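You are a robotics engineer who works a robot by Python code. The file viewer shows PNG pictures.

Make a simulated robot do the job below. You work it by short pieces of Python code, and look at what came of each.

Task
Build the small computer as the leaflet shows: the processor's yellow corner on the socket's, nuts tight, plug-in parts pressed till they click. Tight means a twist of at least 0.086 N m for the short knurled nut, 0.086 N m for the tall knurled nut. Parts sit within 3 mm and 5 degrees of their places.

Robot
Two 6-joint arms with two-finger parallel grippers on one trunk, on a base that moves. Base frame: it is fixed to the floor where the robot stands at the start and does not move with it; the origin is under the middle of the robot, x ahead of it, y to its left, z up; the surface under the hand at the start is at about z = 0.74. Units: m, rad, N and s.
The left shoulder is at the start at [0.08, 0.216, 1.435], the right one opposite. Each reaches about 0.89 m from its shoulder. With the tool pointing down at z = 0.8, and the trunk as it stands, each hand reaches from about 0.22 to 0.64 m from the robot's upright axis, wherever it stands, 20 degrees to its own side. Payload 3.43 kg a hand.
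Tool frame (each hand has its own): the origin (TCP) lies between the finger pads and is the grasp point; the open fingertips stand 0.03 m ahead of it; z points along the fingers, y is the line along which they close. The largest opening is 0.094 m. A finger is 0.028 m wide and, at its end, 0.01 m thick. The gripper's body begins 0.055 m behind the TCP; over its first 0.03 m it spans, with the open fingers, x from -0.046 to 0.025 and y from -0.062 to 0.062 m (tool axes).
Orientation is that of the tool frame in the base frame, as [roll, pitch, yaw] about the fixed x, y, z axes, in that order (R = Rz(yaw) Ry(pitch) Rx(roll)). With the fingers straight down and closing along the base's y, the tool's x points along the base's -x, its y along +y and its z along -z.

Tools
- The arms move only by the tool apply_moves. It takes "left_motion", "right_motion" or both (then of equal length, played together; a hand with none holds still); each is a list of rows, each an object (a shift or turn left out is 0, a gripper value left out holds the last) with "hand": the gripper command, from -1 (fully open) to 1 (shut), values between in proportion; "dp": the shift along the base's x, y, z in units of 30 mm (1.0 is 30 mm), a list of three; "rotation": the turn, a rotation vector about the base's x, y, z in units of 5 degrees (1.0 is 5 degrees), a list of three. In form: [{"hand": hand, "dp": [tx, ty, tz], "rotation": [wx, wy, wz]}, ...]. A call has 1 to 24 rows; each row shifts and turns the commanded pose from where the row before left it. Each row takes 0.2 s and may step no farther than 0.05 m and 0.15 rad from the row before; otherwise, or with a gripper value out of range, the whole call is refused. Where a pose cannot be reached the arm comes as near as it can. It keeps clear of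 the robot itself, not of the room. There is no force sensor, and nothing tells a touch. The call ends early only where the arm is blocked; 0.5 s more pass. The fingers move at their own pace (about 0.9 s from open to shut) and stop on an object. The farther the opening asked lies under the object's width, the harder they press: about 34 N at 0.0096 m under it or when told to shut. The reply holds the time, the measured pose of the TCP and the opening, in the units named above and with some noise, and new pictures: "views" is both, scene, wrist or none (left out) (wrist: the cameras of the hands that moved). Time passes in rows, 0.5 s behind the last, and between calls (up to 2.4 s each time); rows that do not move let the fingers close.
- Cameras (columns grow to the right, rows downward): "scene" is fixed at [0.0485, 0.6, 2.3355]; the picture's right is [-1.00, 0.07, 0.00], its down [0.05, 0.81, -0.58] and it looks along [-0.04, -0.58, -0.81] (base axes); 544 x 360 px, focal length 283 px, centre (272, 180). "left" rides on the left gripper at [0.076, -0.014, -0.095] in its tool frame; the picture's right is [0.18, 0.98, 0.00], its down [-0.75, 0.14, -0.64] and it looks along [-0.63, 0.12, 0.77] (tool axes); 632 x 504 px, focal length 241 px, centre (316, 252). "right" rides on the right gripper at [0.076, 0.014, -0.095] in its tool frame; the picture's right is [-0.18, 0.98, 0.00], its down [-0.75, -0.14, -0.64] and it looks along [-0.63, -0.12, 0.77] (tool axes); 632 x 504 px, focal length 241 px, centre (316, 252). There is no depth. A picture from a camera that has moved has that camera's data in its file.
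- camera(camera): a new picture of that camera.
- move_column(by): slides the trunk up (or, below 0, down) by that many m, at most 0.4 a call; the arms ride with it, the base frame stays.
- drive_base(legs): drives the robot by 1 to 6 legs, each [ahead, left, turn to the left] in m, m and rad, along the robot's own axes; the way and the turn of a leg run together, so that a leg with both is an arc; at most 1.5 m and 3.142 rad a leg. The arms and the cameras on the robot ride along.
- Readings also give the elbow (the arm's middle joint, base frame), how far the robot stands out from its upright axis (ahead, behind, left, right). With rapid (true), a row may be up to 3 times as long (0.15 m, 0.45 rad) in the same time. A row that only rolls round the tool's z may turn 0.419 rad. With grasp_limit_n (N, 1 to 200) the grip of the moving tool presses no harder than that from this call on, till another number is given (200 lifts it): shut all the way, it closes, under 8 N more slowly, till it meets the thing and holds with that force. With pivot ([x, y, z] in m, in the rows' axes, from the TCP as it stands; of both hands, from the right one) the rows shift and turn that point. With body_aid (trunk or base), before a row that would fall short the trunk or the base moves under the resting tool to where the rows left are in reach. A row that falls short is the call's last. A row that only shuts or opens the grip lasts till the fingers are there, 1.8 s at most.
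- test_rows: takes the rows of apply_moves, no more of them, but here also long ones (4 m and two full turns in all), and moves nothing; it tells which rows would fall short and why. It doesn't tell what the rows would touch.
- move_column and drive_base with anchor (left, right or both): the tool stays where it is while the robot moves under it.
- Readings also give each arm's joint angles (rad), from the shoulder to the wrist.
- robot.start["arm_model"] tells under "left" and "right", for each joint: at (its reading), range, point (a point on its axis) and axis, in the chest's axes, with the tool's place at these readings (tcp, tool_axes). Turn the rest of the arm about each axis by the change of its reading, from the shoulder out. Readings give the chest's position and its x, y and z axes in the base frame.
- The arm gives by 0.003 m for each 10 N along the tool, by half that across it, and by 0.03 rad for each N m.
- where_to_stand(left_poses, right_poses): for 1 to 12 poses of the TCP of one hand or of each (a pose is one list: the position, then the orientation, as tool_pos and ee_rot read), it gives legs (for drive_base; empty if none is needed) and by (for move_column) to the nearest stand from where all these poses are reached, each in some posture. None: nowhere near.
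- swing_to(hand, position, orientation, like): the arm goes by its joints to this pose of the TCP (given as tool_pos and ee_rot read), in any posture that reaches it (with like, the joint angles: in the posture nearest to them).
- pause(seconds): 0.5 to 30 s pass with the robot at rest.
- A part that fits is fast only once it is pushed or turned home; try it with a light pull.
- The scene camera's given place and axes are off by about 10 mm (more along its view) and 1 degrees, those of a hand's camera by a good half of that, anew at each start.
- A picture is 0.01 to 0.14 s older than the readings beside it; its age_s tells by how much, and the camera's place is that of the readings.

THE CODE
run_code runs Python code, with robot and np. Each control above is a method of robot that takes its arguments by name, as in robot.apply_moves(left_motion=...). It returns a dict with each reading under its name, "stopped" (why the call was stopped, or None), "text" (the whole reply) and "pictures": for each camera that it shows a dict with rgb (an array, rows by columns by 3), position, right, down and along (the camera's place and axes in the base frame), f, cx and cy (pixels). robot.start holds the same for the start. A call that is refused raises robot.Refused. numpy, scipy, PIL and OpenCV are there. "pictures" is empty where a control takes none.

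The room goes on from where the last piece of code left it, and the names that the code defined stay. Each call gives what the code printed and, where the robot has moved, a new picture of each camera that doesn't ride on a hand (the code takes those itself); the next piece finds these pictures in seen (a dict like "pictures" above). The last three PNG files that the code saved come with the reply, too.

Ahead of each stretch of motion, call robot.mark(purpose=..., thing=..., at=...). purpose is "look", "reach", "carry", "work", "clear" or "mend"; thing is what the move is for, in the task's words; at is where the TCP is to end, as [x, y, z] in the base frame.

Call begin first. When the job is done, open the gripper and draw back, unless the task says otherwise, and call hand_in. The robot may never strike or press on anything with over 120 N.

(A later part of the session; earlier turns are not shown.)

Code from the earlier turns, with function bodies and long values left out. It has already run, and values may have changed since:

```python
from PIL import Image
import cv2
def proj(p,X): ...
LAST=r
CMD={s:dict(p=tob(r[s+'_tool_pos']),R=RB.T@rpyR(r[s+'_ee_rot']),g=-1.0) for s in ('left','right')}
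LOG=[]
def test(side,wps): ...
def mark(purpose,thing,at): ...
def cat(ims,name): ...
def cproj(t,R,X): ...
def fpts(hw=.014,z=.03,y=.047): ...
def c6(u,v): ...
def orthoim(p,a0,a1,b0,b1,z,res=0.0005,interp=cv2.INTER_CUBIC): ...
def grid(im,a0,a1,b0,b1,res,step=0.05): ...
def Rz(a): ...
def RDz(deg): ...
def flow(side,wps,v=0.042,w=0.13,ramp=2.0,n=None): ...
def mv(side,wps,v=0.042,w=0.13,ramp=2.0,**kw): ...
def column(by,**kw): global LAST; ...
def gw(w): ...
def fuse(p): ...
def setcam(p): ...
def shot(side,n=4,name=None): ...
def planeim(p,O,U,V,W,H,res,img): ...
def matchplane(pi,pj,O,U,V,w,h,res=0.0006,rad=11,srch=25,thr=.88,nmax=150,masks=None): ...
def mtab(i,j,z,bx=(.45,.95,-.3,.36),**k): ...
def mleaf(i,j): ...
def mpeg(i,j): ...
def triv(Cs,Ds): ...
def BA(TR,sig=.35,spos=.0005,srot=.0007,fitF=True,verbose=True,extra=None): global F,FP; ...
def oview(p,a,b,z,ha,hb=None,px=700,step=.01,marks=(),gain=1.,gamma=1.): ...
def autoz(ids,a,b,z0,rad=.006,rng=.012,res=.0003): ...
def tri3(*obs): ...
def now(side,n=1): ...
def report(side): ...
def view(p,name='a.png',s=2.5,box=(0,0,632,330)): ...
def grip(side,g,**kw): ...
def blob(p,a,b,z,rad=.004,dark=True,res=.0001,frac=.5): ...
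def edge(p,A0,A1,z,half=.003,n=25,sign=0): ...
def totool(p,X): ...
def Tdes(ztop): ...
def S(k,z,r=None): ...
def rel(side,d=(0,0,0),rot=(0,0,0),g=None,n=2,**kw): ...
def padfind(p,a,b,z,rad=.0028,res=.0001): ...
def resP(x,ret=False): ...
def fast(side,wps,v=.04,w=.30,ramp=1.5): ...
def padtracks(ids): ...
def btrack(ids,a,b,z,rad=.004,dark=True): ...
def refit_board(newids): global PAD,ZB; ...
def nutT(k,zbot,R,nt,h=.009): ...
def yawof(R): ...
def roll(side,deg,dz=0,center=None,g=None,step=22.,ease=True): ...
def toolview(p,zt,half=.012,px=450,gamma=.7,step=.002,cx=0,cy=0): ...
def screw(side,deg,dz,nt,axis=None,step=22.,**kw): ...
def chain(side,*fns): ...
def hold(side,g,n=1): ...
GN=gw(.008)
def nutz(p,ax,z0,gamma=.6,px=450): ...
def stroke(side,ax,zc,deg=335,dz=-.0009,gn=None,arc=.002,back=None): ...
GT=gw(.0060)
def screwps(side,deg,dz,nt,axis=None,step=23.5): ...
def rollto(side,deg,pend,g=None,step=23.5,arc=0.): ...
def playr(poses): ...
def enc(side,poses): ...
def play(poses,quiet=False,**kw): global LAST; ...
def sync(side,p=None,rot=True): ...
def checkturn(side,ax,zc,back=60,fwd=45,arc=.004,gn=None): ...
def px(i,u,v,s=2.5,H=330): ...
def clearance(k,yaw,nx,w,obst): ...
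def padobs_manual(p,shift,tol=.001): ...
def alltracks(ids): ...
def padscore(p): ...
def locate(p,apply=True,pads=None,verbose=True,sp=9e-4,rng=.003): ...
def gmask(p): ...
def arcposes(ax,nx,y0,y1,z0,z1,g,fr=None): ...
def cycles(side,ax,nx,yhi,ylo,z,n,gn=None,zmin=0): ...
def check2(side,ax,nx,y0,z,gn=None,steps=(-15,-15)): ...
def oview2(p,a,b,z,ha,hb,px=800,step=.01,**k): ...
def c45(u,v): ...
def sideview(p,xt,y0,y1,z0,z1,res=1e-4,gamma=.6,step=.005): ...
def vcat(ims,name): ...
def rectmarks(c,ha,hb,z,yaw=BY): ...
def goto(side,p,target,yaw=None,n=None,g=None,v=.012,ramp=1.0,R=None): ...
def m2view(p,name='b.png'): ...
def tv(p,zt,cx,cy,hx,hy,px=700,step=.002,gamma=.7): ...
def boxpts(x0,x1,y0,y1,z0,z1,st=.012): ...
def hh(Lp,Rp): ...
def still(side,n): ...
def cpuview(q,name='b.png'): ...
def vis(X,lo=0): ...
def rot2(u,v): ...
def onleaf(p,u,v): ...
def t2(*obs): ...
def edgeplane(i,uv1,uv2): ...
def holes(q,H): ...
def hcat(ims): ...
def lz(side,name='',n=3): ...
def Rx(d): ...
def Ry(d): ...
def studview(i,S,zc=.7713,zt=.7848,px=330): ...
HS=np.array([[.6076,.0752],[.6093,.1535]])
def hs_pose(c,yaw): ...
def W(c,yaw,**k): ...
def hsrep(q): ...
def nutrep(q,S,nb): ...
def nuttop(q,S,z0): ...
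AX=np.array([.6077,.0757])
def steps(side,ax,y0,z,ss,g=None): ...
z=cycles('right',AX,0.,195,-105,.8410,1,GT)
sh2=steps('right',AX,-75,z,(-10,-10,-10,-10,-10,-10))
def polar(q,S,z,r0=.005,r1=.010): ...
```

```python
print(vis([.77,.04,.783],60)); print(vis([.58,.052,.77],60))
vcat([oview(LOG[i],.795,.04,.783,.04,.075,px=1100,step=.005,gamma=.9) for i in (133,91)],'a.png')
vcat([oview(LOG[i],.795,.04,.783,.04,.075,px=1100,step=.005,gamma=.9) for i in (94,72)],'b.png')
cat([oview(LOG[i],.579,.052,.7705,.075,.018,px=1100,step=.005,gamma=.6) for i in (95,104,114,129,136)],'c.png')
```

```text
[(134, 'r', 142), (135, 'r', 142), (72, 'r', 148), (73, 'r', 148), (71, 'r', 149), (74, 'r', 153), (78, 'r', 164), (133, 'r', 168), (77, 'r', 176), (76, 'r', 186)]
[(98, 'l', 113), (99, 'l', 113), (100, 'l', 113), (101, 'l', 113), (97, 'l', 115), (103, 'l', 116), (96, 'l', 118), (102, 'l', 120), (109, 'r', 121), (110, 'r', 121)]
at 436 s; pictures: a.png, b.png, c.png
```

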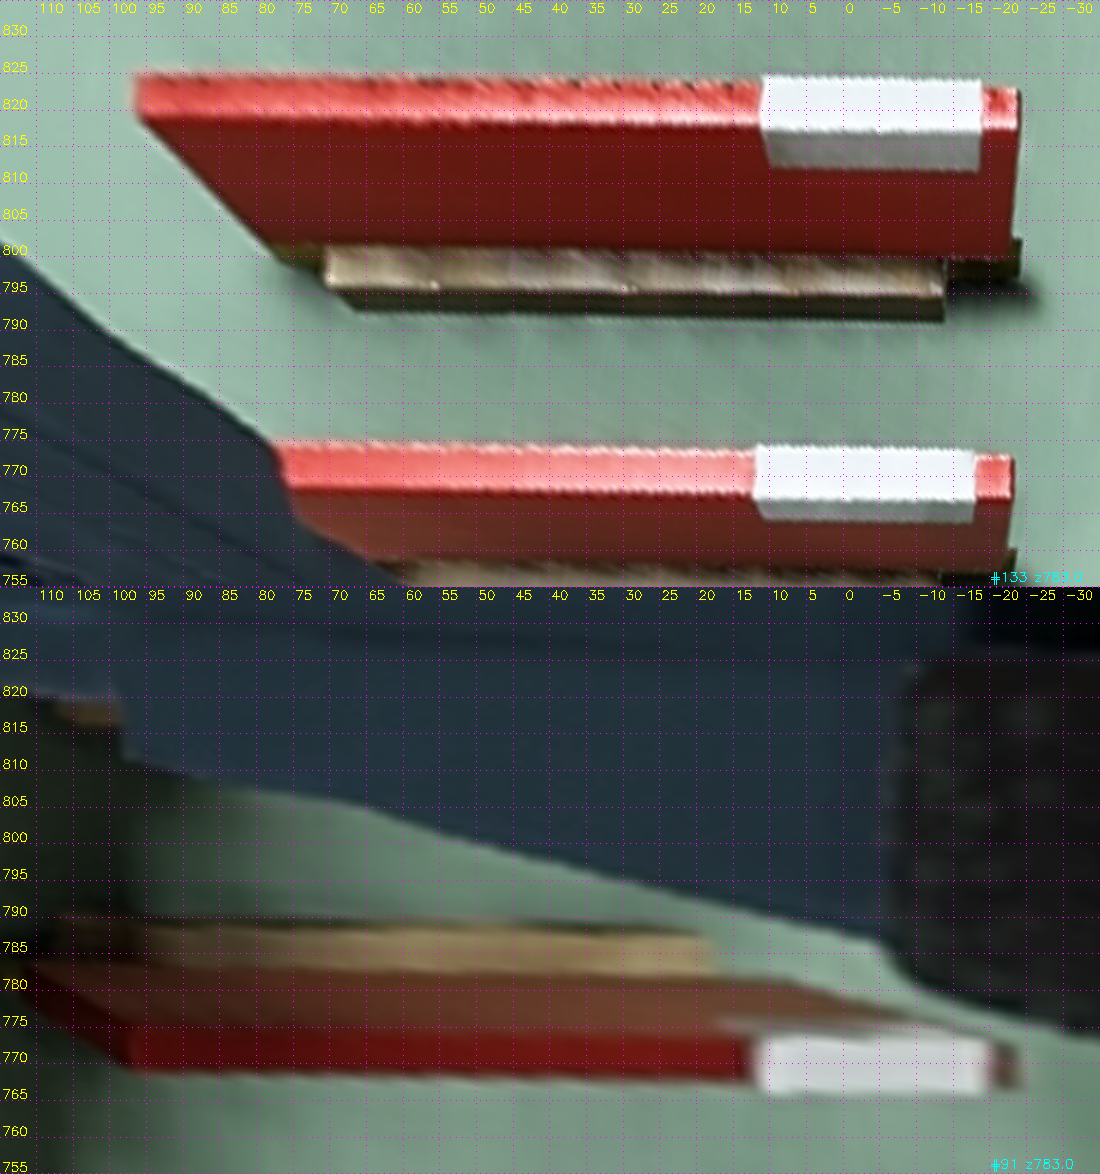

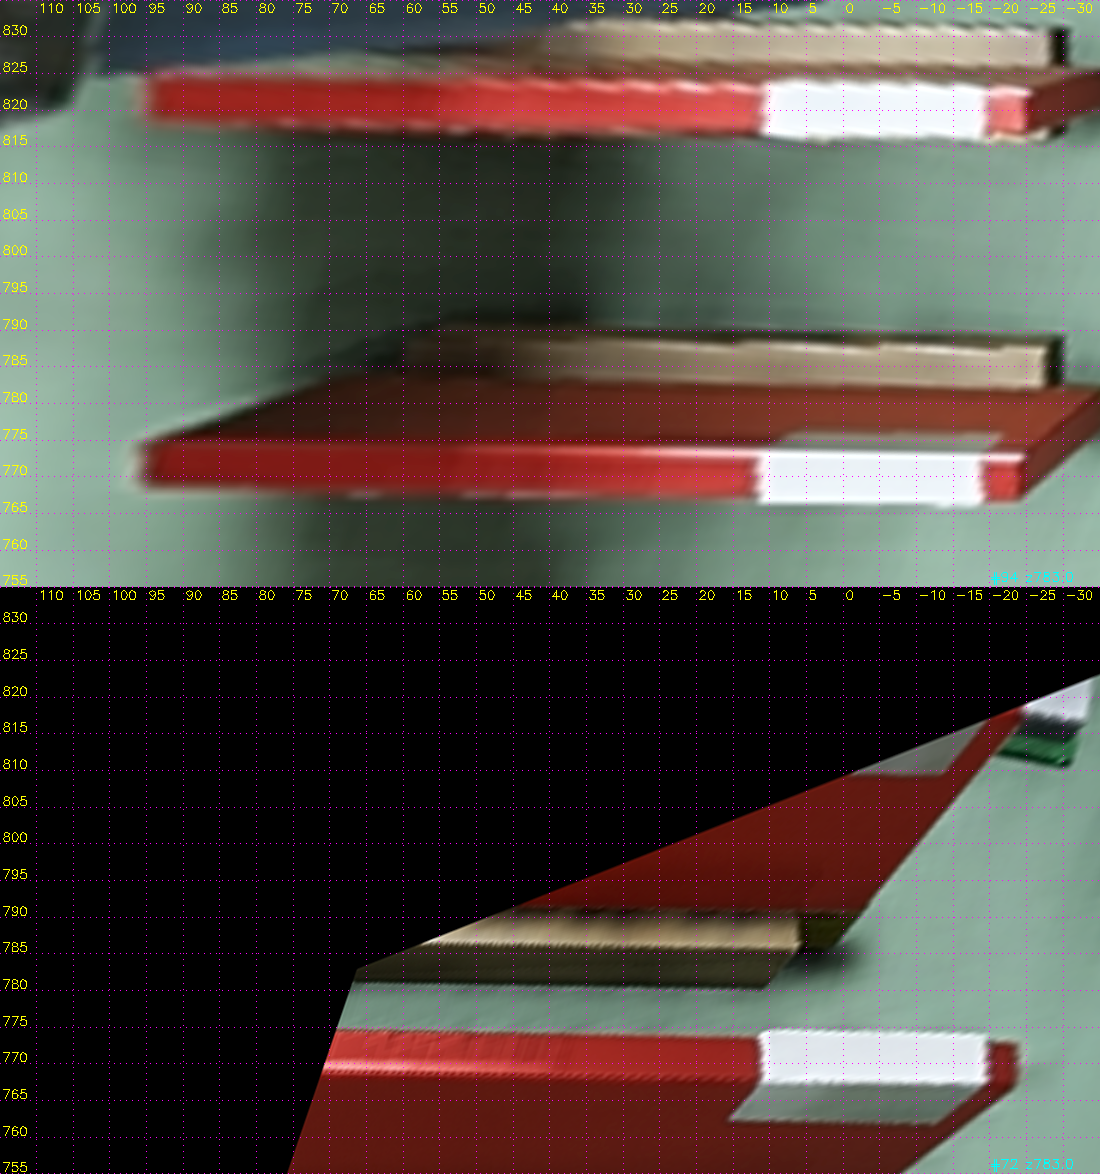

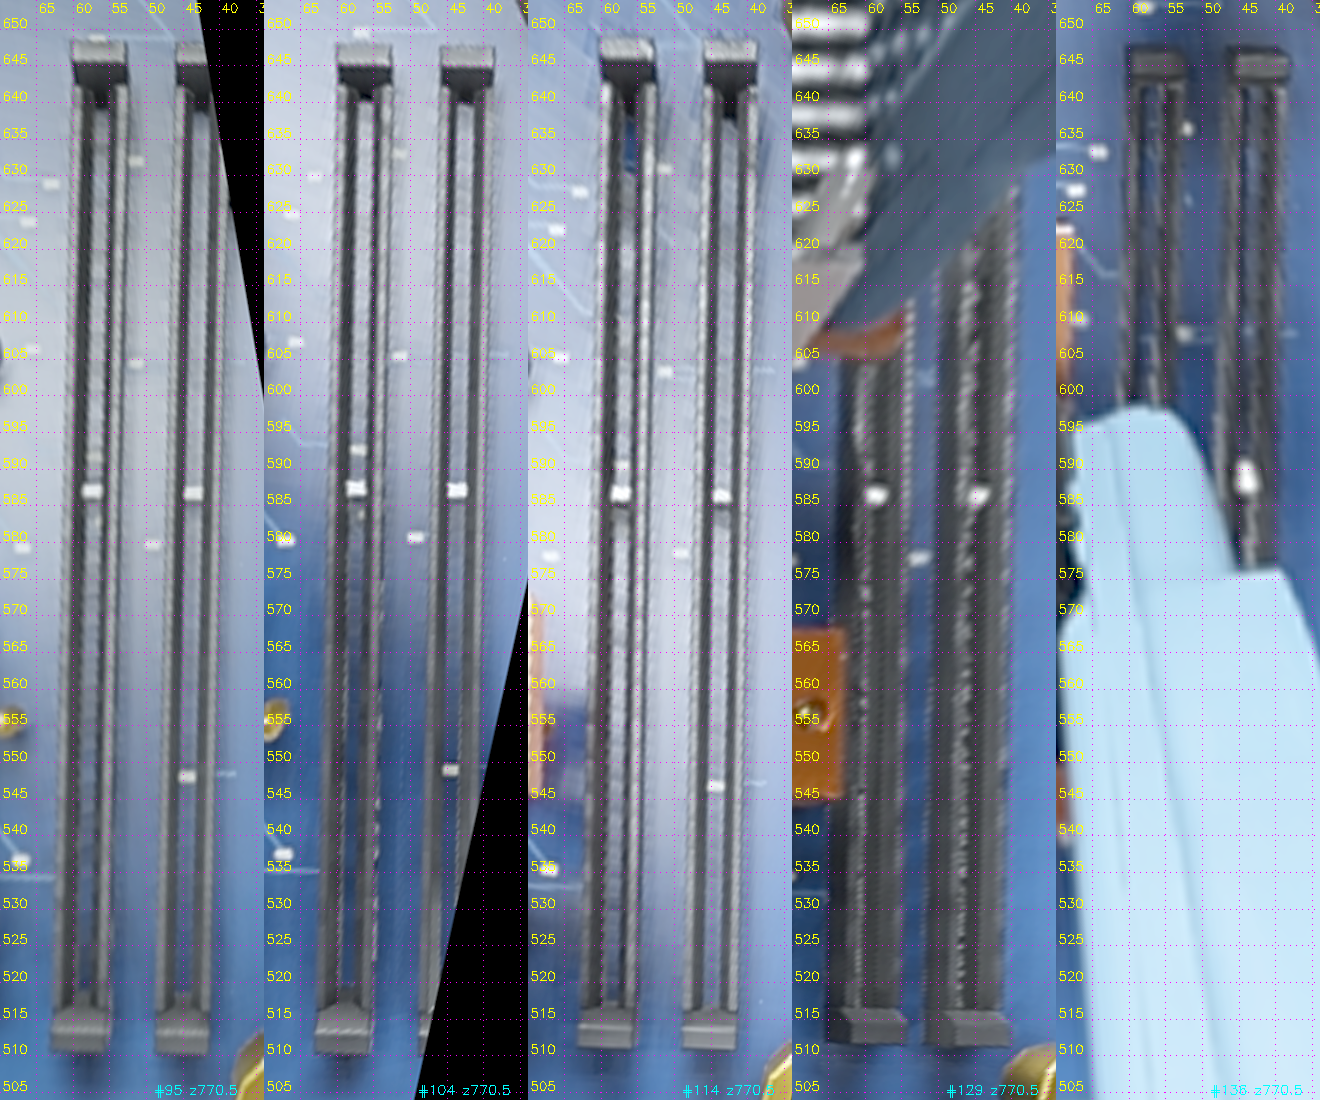

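```python
c=CMD['right']['p'].copy()
mark('clear','tall knurled nut',[c[0],c[1],.86])
grip('right',gw(.021),quiet=True)
wps=[dict(p=[c[0],c[1],.861],R=RDz(-122),v=.02),dict(p=[.70,.10,.862],R=RDz(15)),dict(p=[.7222,.1074,.836],R=RDz(45),v=.02)]
test('right',wps); ps=flow('right',wps,v=.04,w=.137,ramp=1.2); print(len(ps),hh(still('left',1),ps).min())
print(hh(still('left',1),arcposes(np.array([.6093,.1535]),0,205,-125,.843,.843,GN)))
```

```text
every row is in reach
24 28.0
[ 9. 28. 42. 45. 32. 34. 50. 50. 34. 32. 45. 43. 26.  3.  2.]
at 437 s; pictures: scene
```

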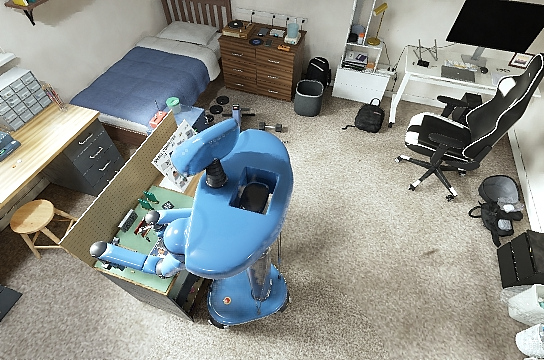

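```python
L=flow('left',[dict(p=[.735,.385,.875])],v=.02,ramp=1.5)
mark('reach','second tall knurled nut (the left hand makes room)',[.7222,.1074,.8145])
play({'right':ps,'left':L})
print(hh(still('left',1),arcposes(np.array([.6093,.1535]),0,205,-125,.843,.843,GN)).min())
q=lz('right',n=6)
view(q,'a.png',2,(0,0,632,504))
cat([oview(q,.722,.108,.7943,.015,.015,px=450,step=.002,gamma=.6),oview(q,.722,.108,.7477,.015,.015,px=450,step=.002,gamma=.6)],'b.png')
```

```text
right t 441.8 cmd [0.7222 0.1075 0.836 ] is-cmd mm [ 0.4 -0.7  2.6] rot err deg [-0.25  0.15  0.42] w 0.021 q [-0.508, 0.579, 0.0, 1.126, -0.002, -1.709, -0.253] chest z 1.3212
left t 441.8 cmd [0.735 0.385 0.875] is-cmd mm [-1.4  0.2  2.8] rot err deg [-0.05 -0.09 -0.44] w 0.0302 q [0.22, 0.476, 0.0, 1.422, -0.003, -1.901, 1.297] chest z 1.3212
45.0
shot 161 right 
locate: too few pads 3 [-0.0004 -0.0007  0.    ]
   located [722.62 106.78 838.08] cmd [722.2 107.5 836. ] dz 2.1 tilt [-0.0026 -0.0038] yaw 45.35 w 0.021
at 442 s; pictures: scene, a.png, b.png
```

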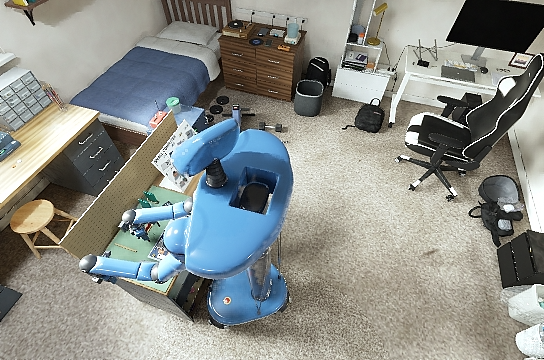

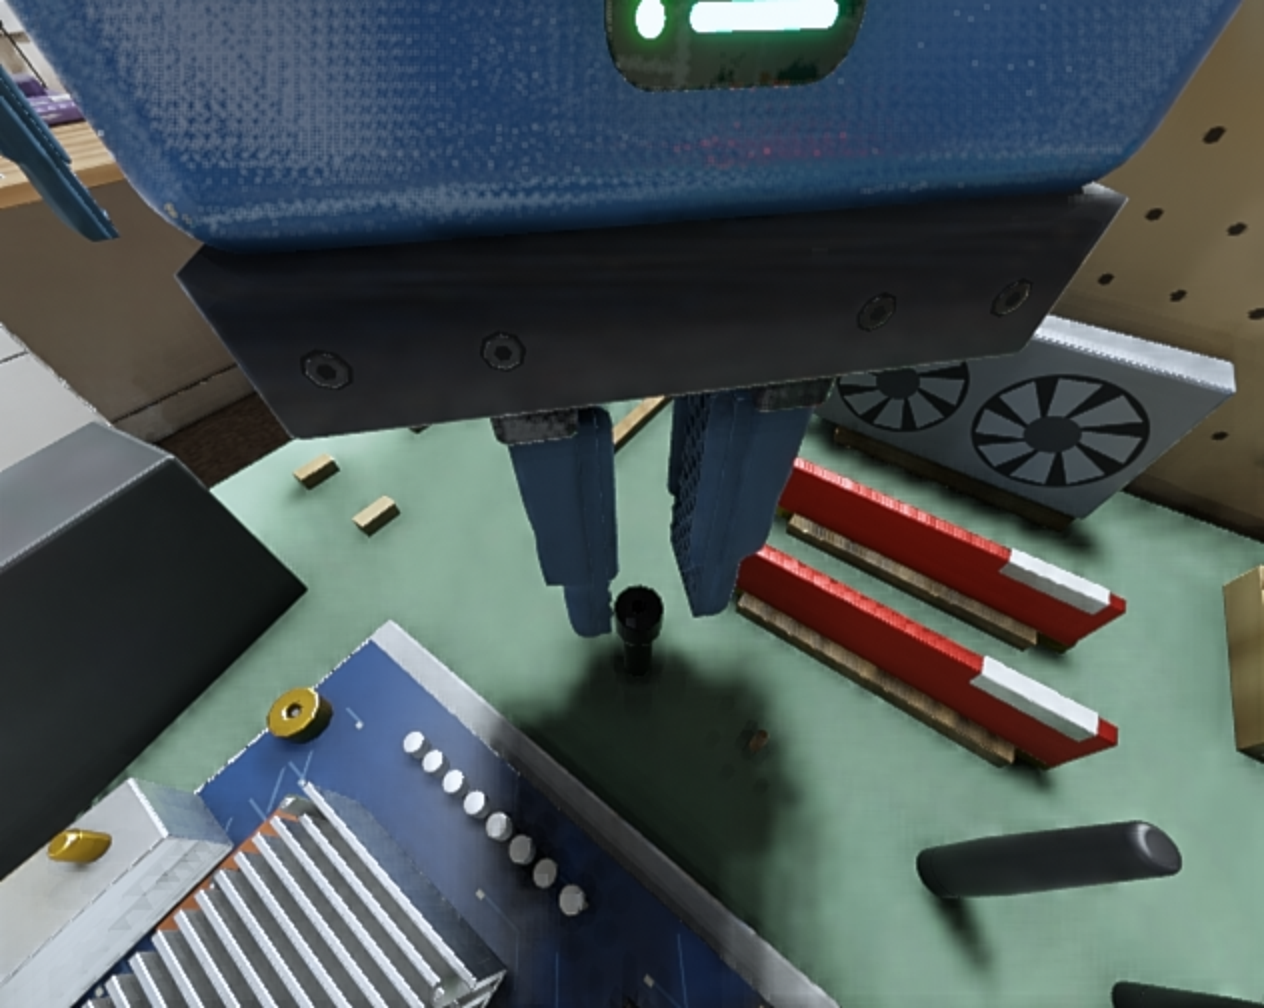

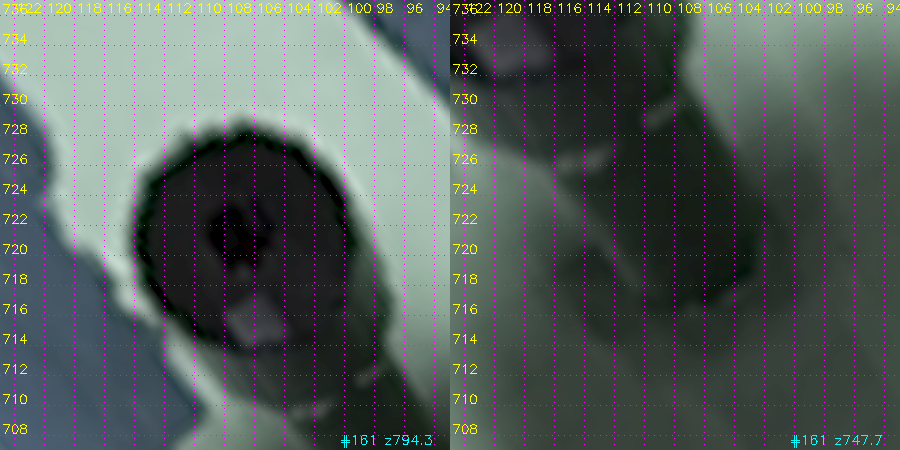

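```python
goto('right',q,[.7216,.1071,.8150],45,g=gw(.0205),v=.012)
q=lz('right',n=6)
cat([tv(q,q['T'][2]-.7943,0,0,.015,.015,px=450,gamma=.6),tv(q,q['T'][2]-.7477,0,0,.015,.015,px=450,gamma=.5)],'b.png')
```

```text
right t 442.6 cmd [0.7211 0.1077 0.8129] is-cmd mm [ 1.2 -1.5  2.3] rot err deg [ 0.22 -0.02  0.04] w 0.021 q [-0.504, 0.569, 0.0, 1.07, 0.005, -1.632, -0.244] chest z 1.3212
shot 162 right 
locate: too few pads 3
   located [721.96 106.29 814.48] cmd [721.1 107.7 812.9] dz 1.6 tilt [0.0027 0.0079] yaw 44.66 w 0.021
at 443 s; pictures: scene, b.png
```

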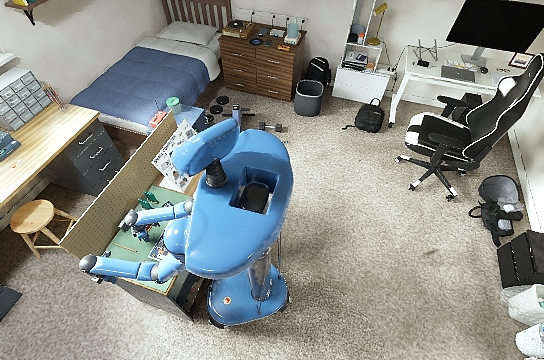

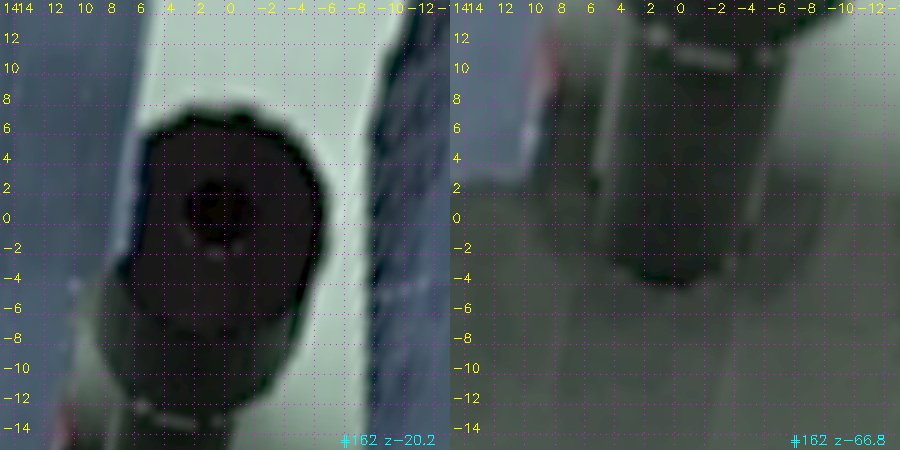

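```python
grip('right',GN,quiet=True)
qN=lz('right',n=6)
sync('right',qN); c=CMD['right']['p'].copy()
wps=[dict(p=[c[0],c[1],.838],R=RDz(52),v=.02),dict(p=[.69,.135,.858],R=RDz(105)),dict(p=[.645,.159,.859],R=RDz(165)),dict(p=[.6098,.1545,.8565],R=RDz(205),v=.015)]
test('right',wps); ps=flow('right',wps,v=.035,w=.137,ramp=1.5); print(hh(still('left',1),ps).min())
cat([tv(qN,qN['T'][2]-.7943,0,0,.015,.015,px=450,gamma=.6),tv(qN,qN['T'][2]-.7477,0,0,.015,.015,px=450,gamma=.5)],'c.png')
if 13.8<qN['w']*1e3<15:
    mark('carry','second tall knurled nut',[.6093,.1535,.845])
    play({'right':ps})
    q=lz('right',n=6)
    view(q,'a.png',2,(0,0,632,504))
    cat([tv(q,.0200,0,0,.015,.015,px=450,gamma=.6),tv(q,.0666,0,0,.015,.015,px=450,gamma=.6),oview(q,*HS[1],.7848,.015,.015,px=450,step=.002,gamma=.7,marks=[(*HS[1],.7848,.002)])],'b.png')
```

```text
shot 163 right 
locate: too few pads 3
   located [721.6  106.5  814.07] cmd [721.1 107.7 812.9] dz 1.2 tilt [0.0053 0.0074] yaw 44.69 w 0.0152
every row is in reach
46.0
at 444 s; pictures: scene, c.png
```

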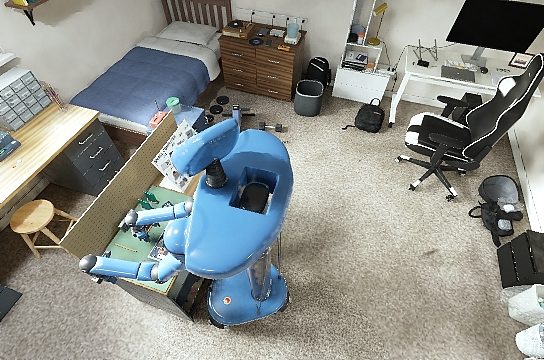

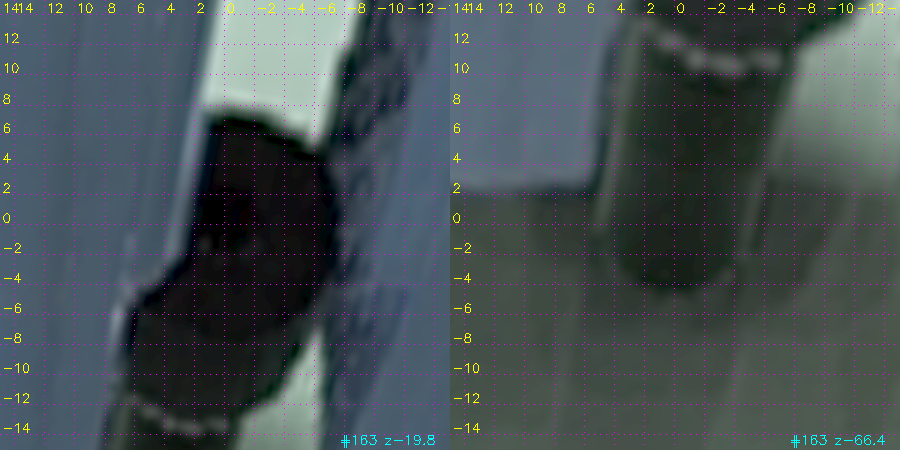

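```python
mark('carry','second tall knurled nut',[.6093,.1535,.845])
play({'right':ps})
q=lz('right',n=6)
view(q,'a.png',2,(0,0,632,504))
cat([tv(q,.0198,0,0,.015,.015,px=450,gamma=.6),tv(q,.0664,0,0,.015,.015,px=450,gamma=.6),oview(q,*HS[1],.7848,.015,.015,px=450,step=.002,gamma=.7,marks=[(*HS[1],.7848,.002)])],'b.png')
```

```text
right t 449.1 cmd [0.6099 0.1545 0.8564] is-cmd mm [-0.5  1.9 -0.7] rot err deg [-0.08 -0.18  0.19] w 0.0152 q [-0.716, 0.391, 0.0, 1.487, -0.003, -1.878, -2.836] chest z 1.3212
shot 164 right 
   located [609.52 156.22 855.11] cmd [609.9 154.5 856.4] dz -1.3 tilt [ 0.0028 -0.0015] yaw -154.83 w 0.0152
at 449 s; pictures: scene, a.png, b.png
```

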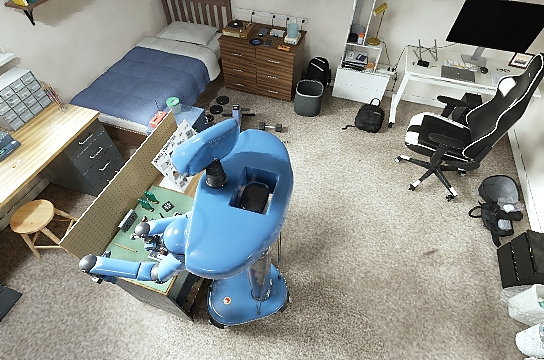

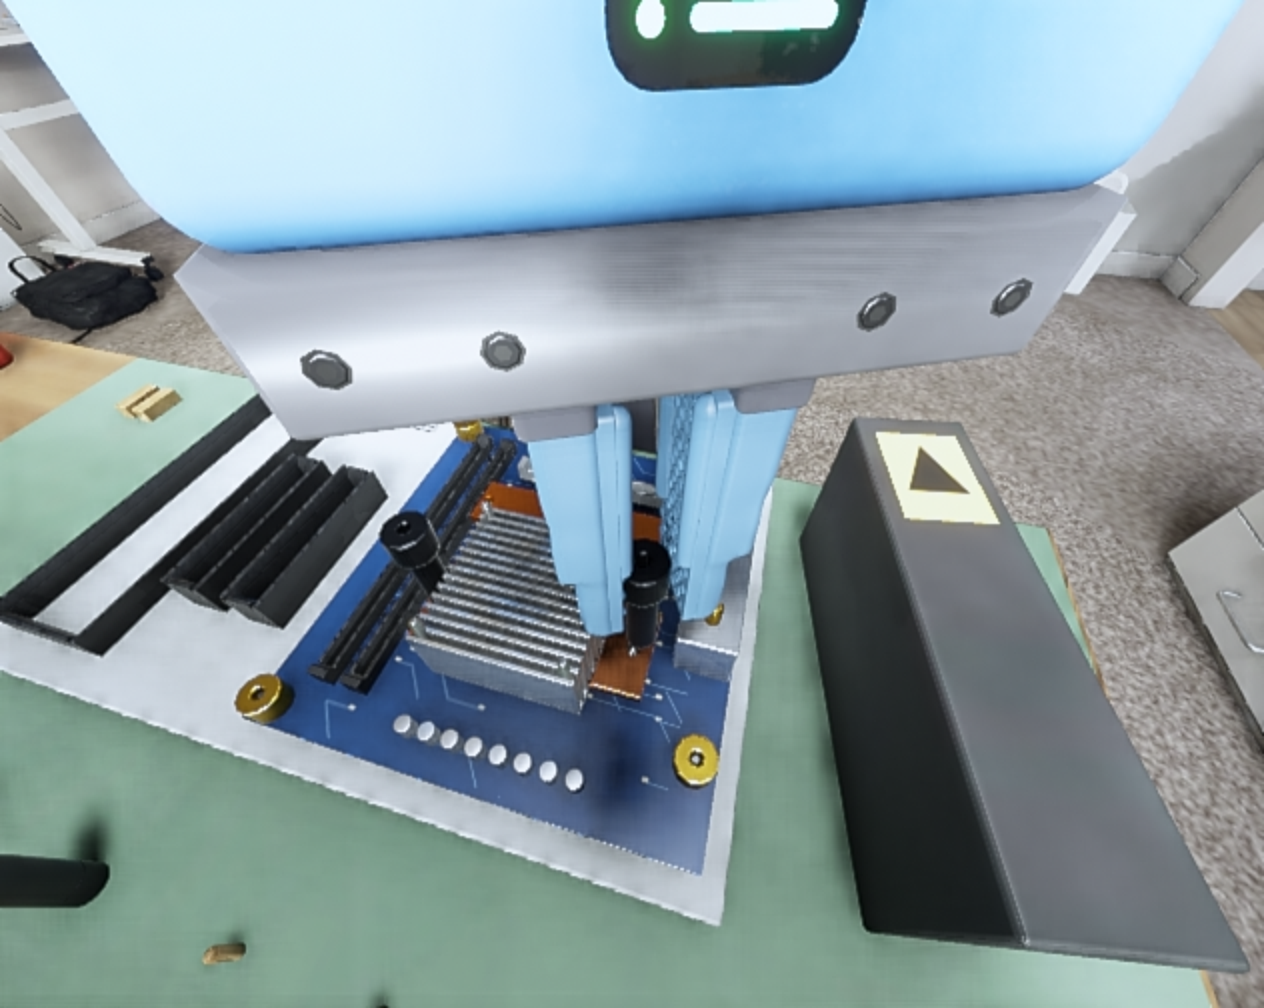

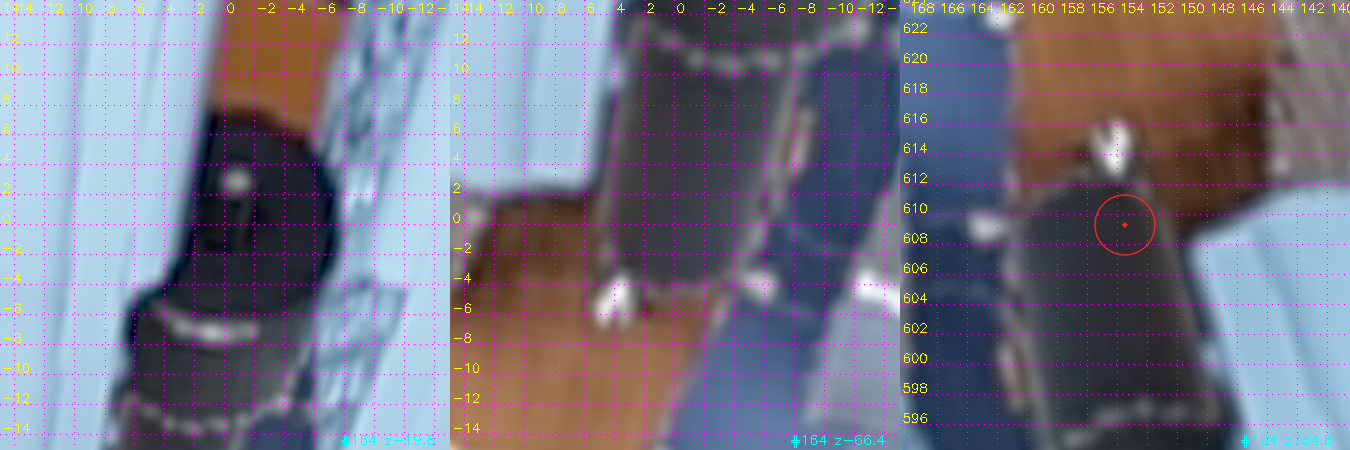

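```python
NB=np.array([-.0001,-.00015,.0664]); h=nutrep(q,HS[1],NB)
d=np.r_[(HS[1]-h[:2])*.85,.7862-h[2]]*1e3
rel('right',d,n=2,quiet=True); q=lz('right',n=6); h=nutrep(q,HS[1],NB)
cat([tv(q,.0664,0,0,.012,.012,px=450,gamma=.6),oview(q,*HS[1],.776,.012,.012,px=450,step=.002,gamma=.7,marks=[(*HS[1],.776,.0025),(*HS[1],h[2],.0049)])],'b.png')
```

```text
nut-stud [0.25 2.71] bottom z 788.7
shot 165 right 
   located [609.42 153.68 853.11] cmd [609.9 152.2 854. ] dz -0.9 tilt [ 0.0041 -0.0007] yaw -154.84 w 0.0152
   nut-stud [0.24 0.23] bottom z 786.7
at 450 s; pictures: scene, b.png
```

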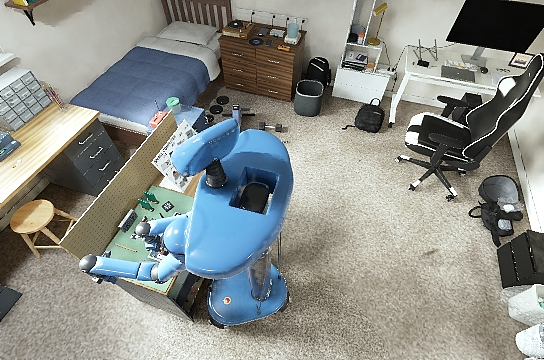

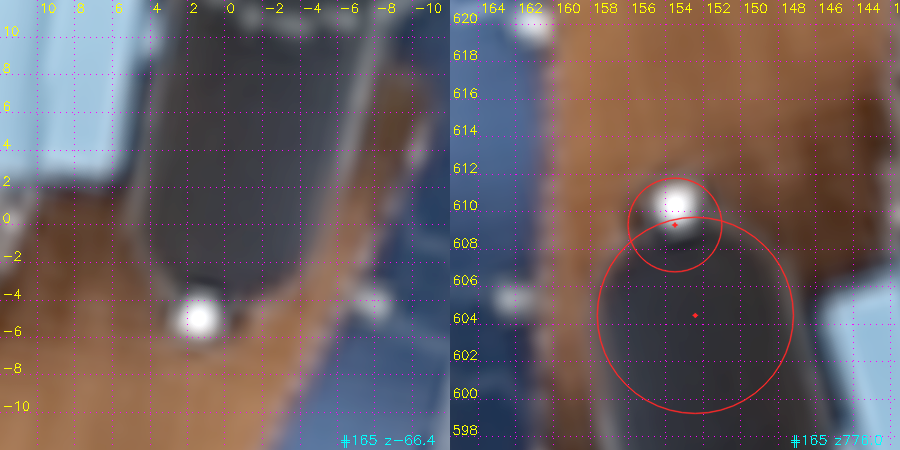

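```python
rel('right',(0,0,-5.1),n=2,quiet=True); q=lz('right',n=4); h=nutrep(q,HS[1],NB)
if q['T'][2]-CMD['right']['p'][2]<.0006:
    rel('right',(0,0,-4.5),n=2,quiet=True); q=lz('right',n=4); h=nutrep(q,HS[1],NB)
cat([tv(q,.0664,0,0,.012,.012,px=450,gamma=.6),oview(q,*HS[1],.776,.012,.012,px=450,step=.002,gamma=.7,marks=[(*HS[1],.776,.0025),(*HS[1],h[2],.0049)])],'b.png')
```

```text
shot 166 right 
   located [608.95 153.53 848.7 ] cmd [609.9 152.2 848.9] dz -0.2 tilt [ 0.0035 -0.0008] yaw -154.91 w 0.0152
   nut-stud [-0.28  0.07] bottom z 782.3
shot 167 right 
   located [609.55 153.12 844.31] cmd [609.9 152.2 844.4] dz -0.1 tilt [ 0.0041 -0.0012] yaw -154.97 w 0.0152
   nut-stud [ 0.37 -0.36] bottom z 777.9
at 451 s; pictures: scene, b.png
```

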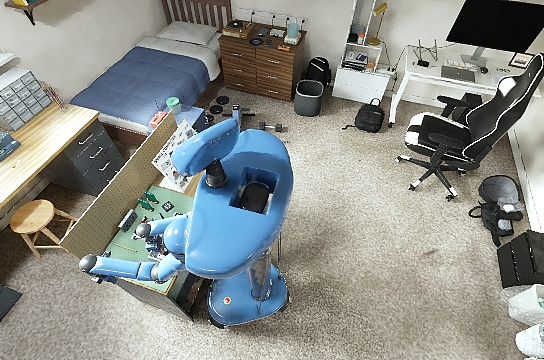

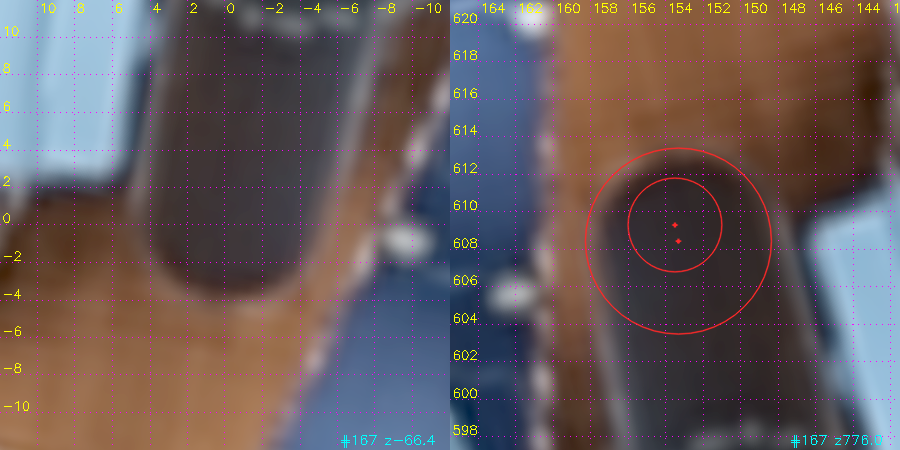

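```python
AX=np.array([.6097,.1526])
mark('work','second tall knurled nut: screw down',[.6093,.1535,.8412])
q0=q
ps=arcposes(AX,0.,205,-125,.8432,.8425,GN)
playr({'right':ps}); q=lz('right',n=4); h=nutrep(q,HS[1],NB)
cat([nuttop(q0,HS[1],.8251),nuttop(q,HS[1],.8245),tv(q0,.0198,0,0,.012,.012,px=330,gamma=.6),tv(q,.0198,0,0,.012,.012,px=330,gamma=.6)],'b.png')
```

```text
right t 454.6 cmd [0.6097 0.1525 0.8426] is-cmd mm [-0.1  1.3  1. ] rot err deg [0.04 0.   0.27] w 0.0152 q [-0.71, 0.38, 0.0, 1.466, 0.0, -1.847, 2.918] chest z 1.3203
shot 168 right 
   located [609.6  153.26 843.41] cmd [609.7 152.5 842.6] dz 0.8 tilt [0.0006 0.0003] yaw -124.75 w 0.0152
   nut-stud [ 0.16 -0.22] bottom z 777.0
at 455 s; pictures: scene, b.png
```

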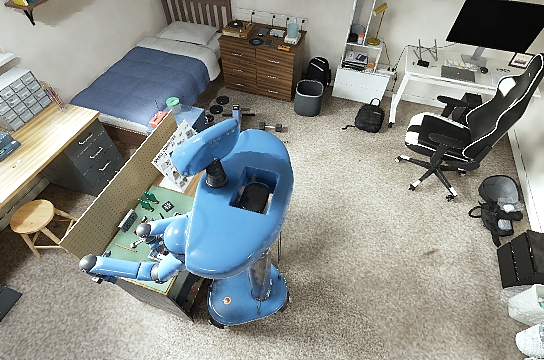

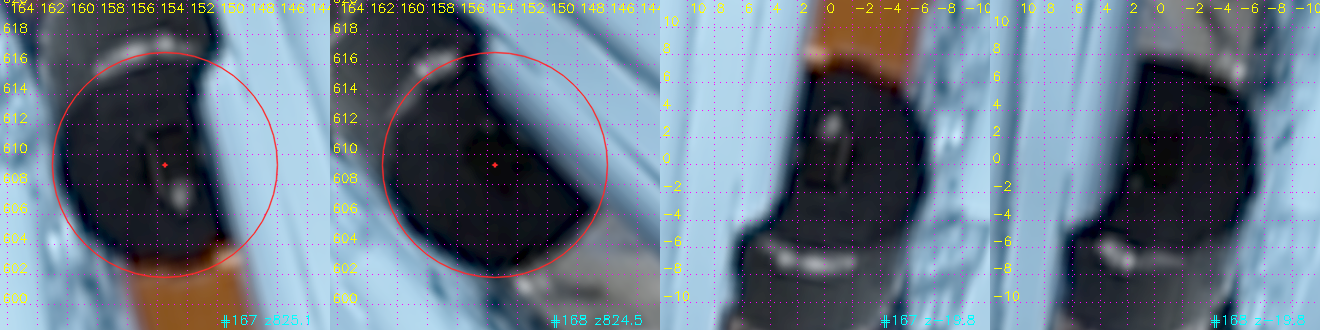

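```python
z=cycles('right',AX,0.,190,-125,.8430,1,GN)
z=cycles('right',AX,0.,205,-125,z,2,GN)
q=lz('right',n=4)
cat([nuttop(LOG[168],HS[1],.8243),nuttop(q,HS[1],.8243),nuttop(q,HS[1],.8224),nuttop(q,HS[0],.822)],'b.png'); print(z)
```

```text
right t 462.2 cmd [0.6097 0.1525 0.8423] is-cmd mm [ 0.8  1.8 -0.7] rot err deg [ 0.09 -0.09 -0.14] w 0.0149 q [-0.71, 0.379, 0.0, 1.464, 0.0, -1.84, 2.925] chest z 1.3204
right t 470.3 cmd [0.6097 0.1525 0.8417] is-cmd mm [-0.1  1.4  0.7] rot err deg [ 0.14 -0.06 -0.09] w 0.0144 q [-0.709, 0.379, 0.0, 1.463, 0.002, -1.84, 2.923] chest z 1.3203
right t 478.1 cmd [0.6097 0.1525 0.8411] is-cmd mm [-0.5  0.8 -0.9] rot err deg [-0.14  0.2  -0.3 ] w 0.0142 q [-0.71, 0.38, 0.0, 1.456, 0.0, -1.841, 2.927] chest z 1.3203
shot 169 right 
   located [609.32 152.6  840.11] cmd [609.7 152.5 841.1] dz -1.0 tilt [-0.0036 -0.0023] yaw -125.28 w 0.0142
0.8411041666666667
at 478 s; pictures: scene, b.png
```

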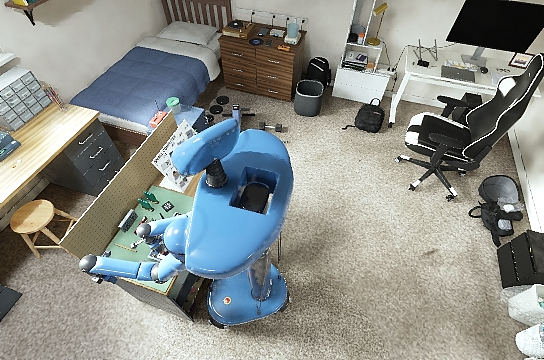

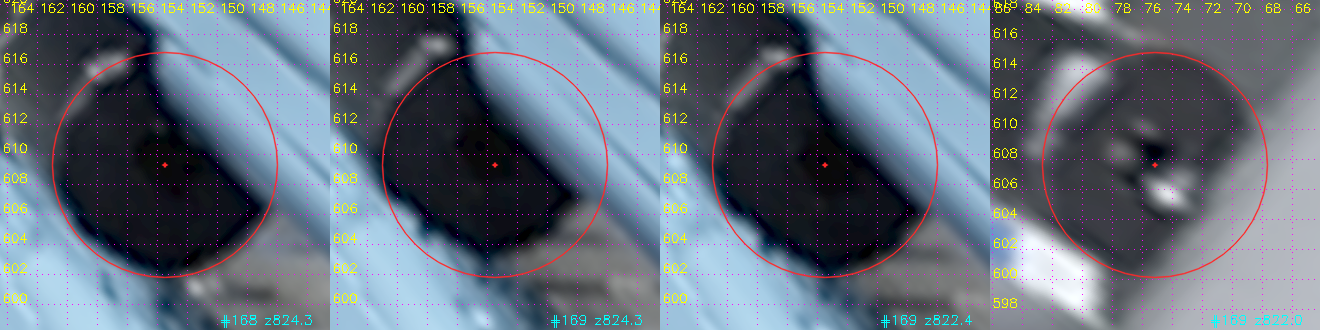

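```python
mark('work','second tall knurled nut: tighten',[.6093,.1535,.8405])
z=cycles('right',AX,0.,205,-85,.8412,1,GT); print(LAST['right_gripper_width'])
s0=lz('right',n=4)
sh2=steps('right',AX,-85,z,(-10,-10,-10,-10))
vcat([polar(l,HS[1],.8216) for l in [LOG[169],s0]+sh2],'a.png')
cat([nuttop(l,HS[1],.8216) for l in sh2],'b.png')
```

```text
right t 485.9 cmd [0.6097 0.1525 0.8408] is-cmd mm [-0.3  2.1 -1. ] rot err deg [ 0.26  0.16 -0.1 ] w 0.0143 q [-0.709, 0.379, 0.0, 1.459, 0.005, -1.838, 2.227] chest z 1.3203
0.0143
shot 170 right 
   located [609.41 153.79 840.08] cmd [609.7 152.5 840.8] dz -0.7 tilt [-0.0026  0.0037] yaw -85.10 w 0.0143
shot 171 right check
shot 172 right check
shot 173 right check
shot 174 right check
widths [0.0142, 0.0148, 0.0148, 0.0145] yaws [np.float64(-94.5), np.float64(-104.6), np.float64(-115.0), np.float64(-125.1)]
at 489 s; pictures: scene, a.png, b.png
```

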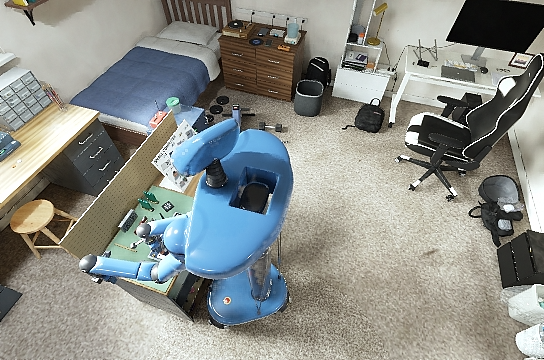

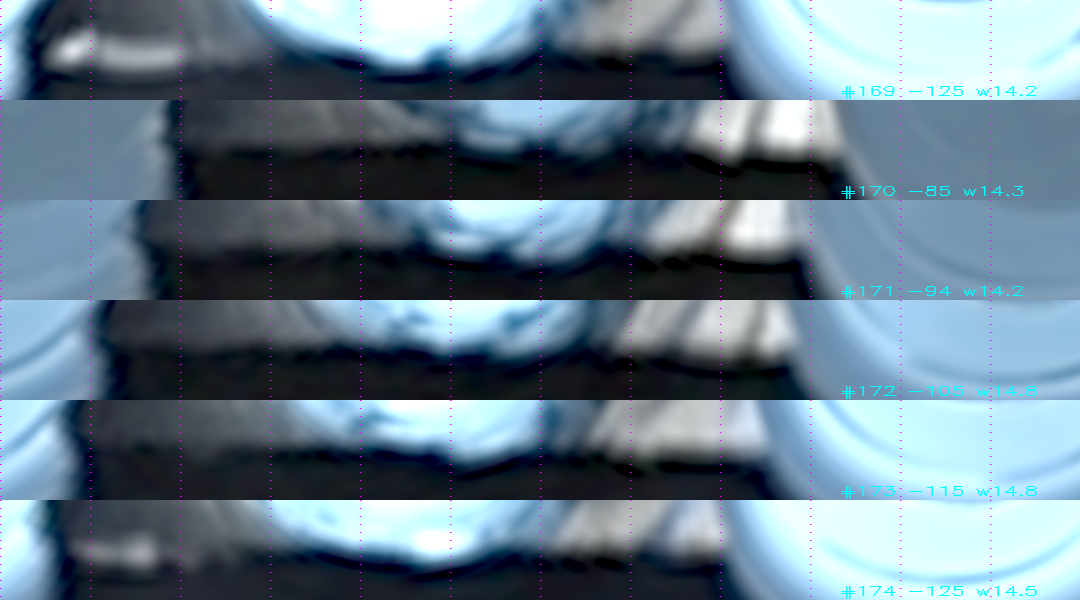

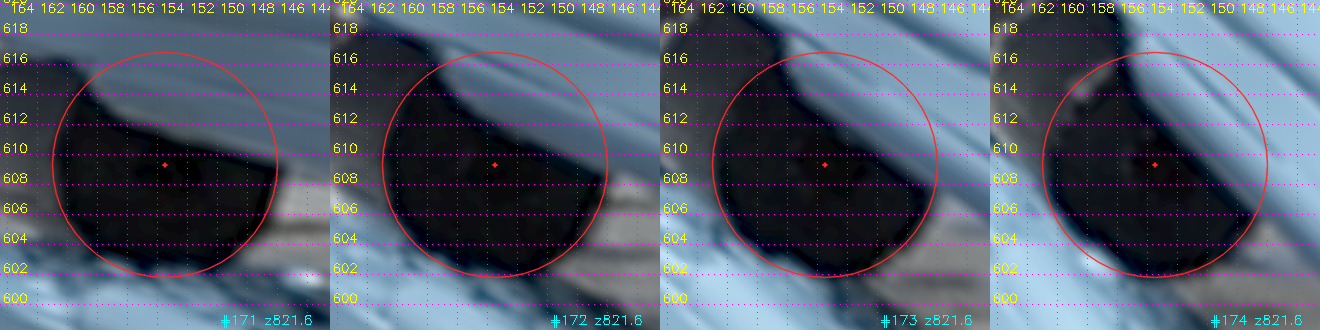

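```python
sh=check2('right',AX,0.,-50,z,GT,steps=(-55,))
sh2=steps('right',AX,-105,z,(-10,-10))
vcat([polar(l,HS[1],.8216) for l in [LOG[172],LOG[173],LOG[174],sh[-1]]+sh2],'a.png')
cat([nuttop(l,HS[1],.8216) for l in [LOG[173],sh2[0],LOG[174],sh2[1]]],'b.png')
```

```text
right t 490.9 cmd [0.6097 0.1525 0.8408] is-cmd mm [-0.   1.2  0.5] rot err deg [0.05 0.23 0.15] w 0.0144 q [-0.709, 0.379, 0.0, 1.463, 0.003, -1.843, 1.611] chest z 1.3203
shot 175 right check
right t 492.3 cmd [0.6097 0.1525 0.8408] is-cmd mm [0.2 1.8 0.5] rot err deg [0.32 0.11 0.36] w 0.0143 q [-0.709, 0.379, 0.0, 1.463, 0.005, -1.84, 2.567] chest z 1.3203
shot 176 right check
widths [0.0144, 0.0143]
shot 177 right check
shot 178 right check
widths [0.0148, 0.0146] yaws [np.float64(-114.5), np.float64(-124.8)]
at 494 s; pictures: scene, a.png, b.png
```

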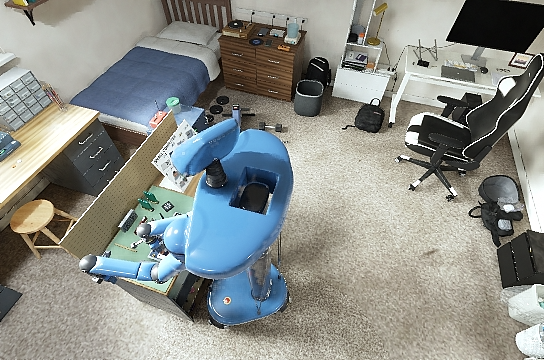

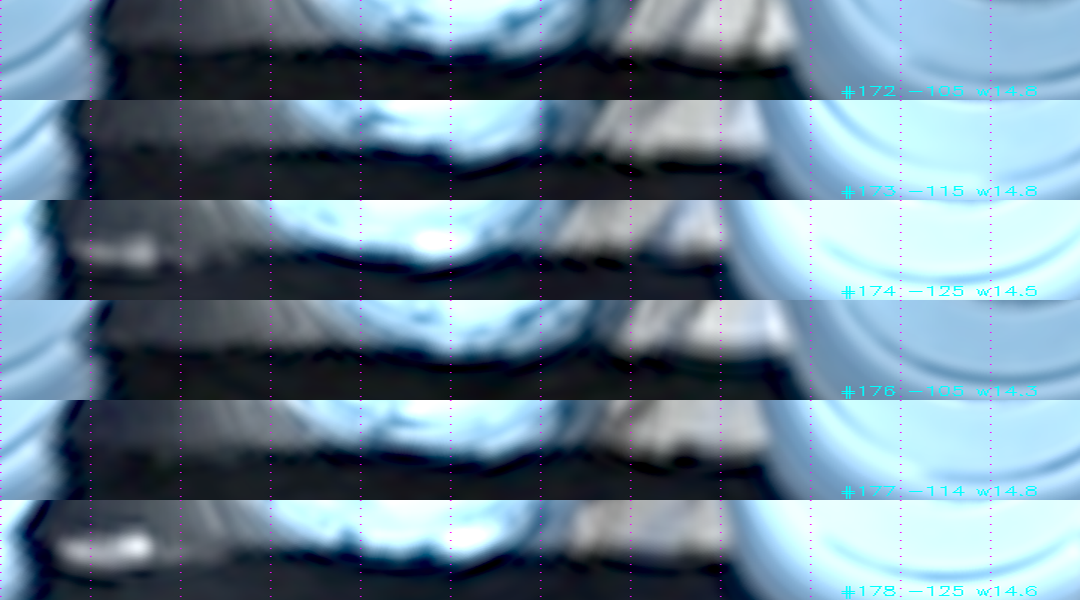

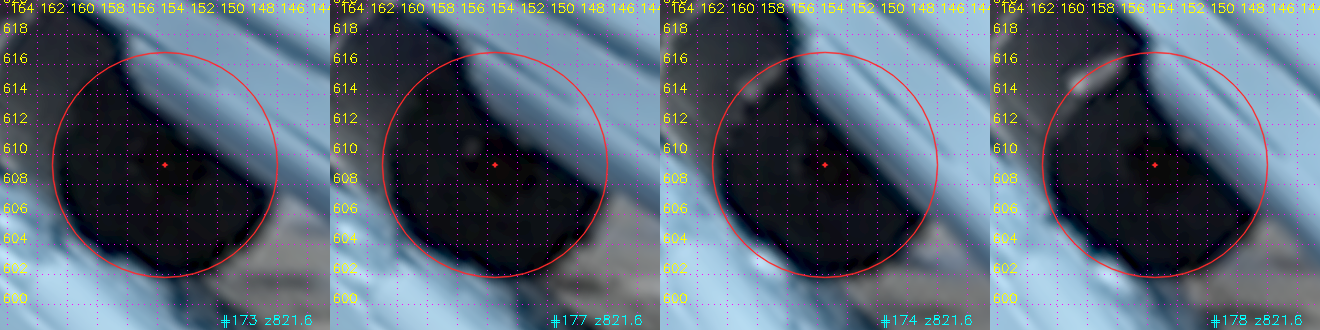

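```python
c=CMD['right']['p'].copy()
mark('clear','second tall knurled nut',[c[0],c[1],.86])
grip('right',gw(.021),quiet=True)
wps=[dict(p=[c[0],c[1],.860],R=RDz(-122),v=.02),dict(p=[.74,.065,.852],R=RDz(-96),g=gw(.016)),dict(p=[.771,.0445,.826],R=RDz(-90.9),v=.025)]
test('right',wps)
mark('reach','memory stick',[.771,.0445,.802])
mv('right',wps,v=.04,ramp=1.5)
q=lz('right',n=6)
view(q,'a.png',2,(0,0,632,504))
vcat([oview(q,.795,.04,.783,.04,.075,px=1100,step=.005,gamma=.8),oview(q,.771,.04,.7477,.015,.075,px=1100,step=.005,gamma=.7)],'b.png')
```

```text
every row is in reach
right t 496.6 cmd [0.7711 0.0445 0.8261] is-cmd mm [0.7 1.5 0.6] rot err deg [ 0.07 -0.07 -0.17] w 0.0157 q [-0.368, 0.634, 0.0, 0.995, 0.0, -1.627, 1.988] chest z 1.3203
shot 179 right 
locate: too few pads 2
   located [771.71  45.75 826.43] cmd [771.1  44.5 826.1] dz 0.4 tilt [0.001  0.0008] yaw -91.03 w 0.0157
at 497 s; pictures: scene, a.png, b.png
```

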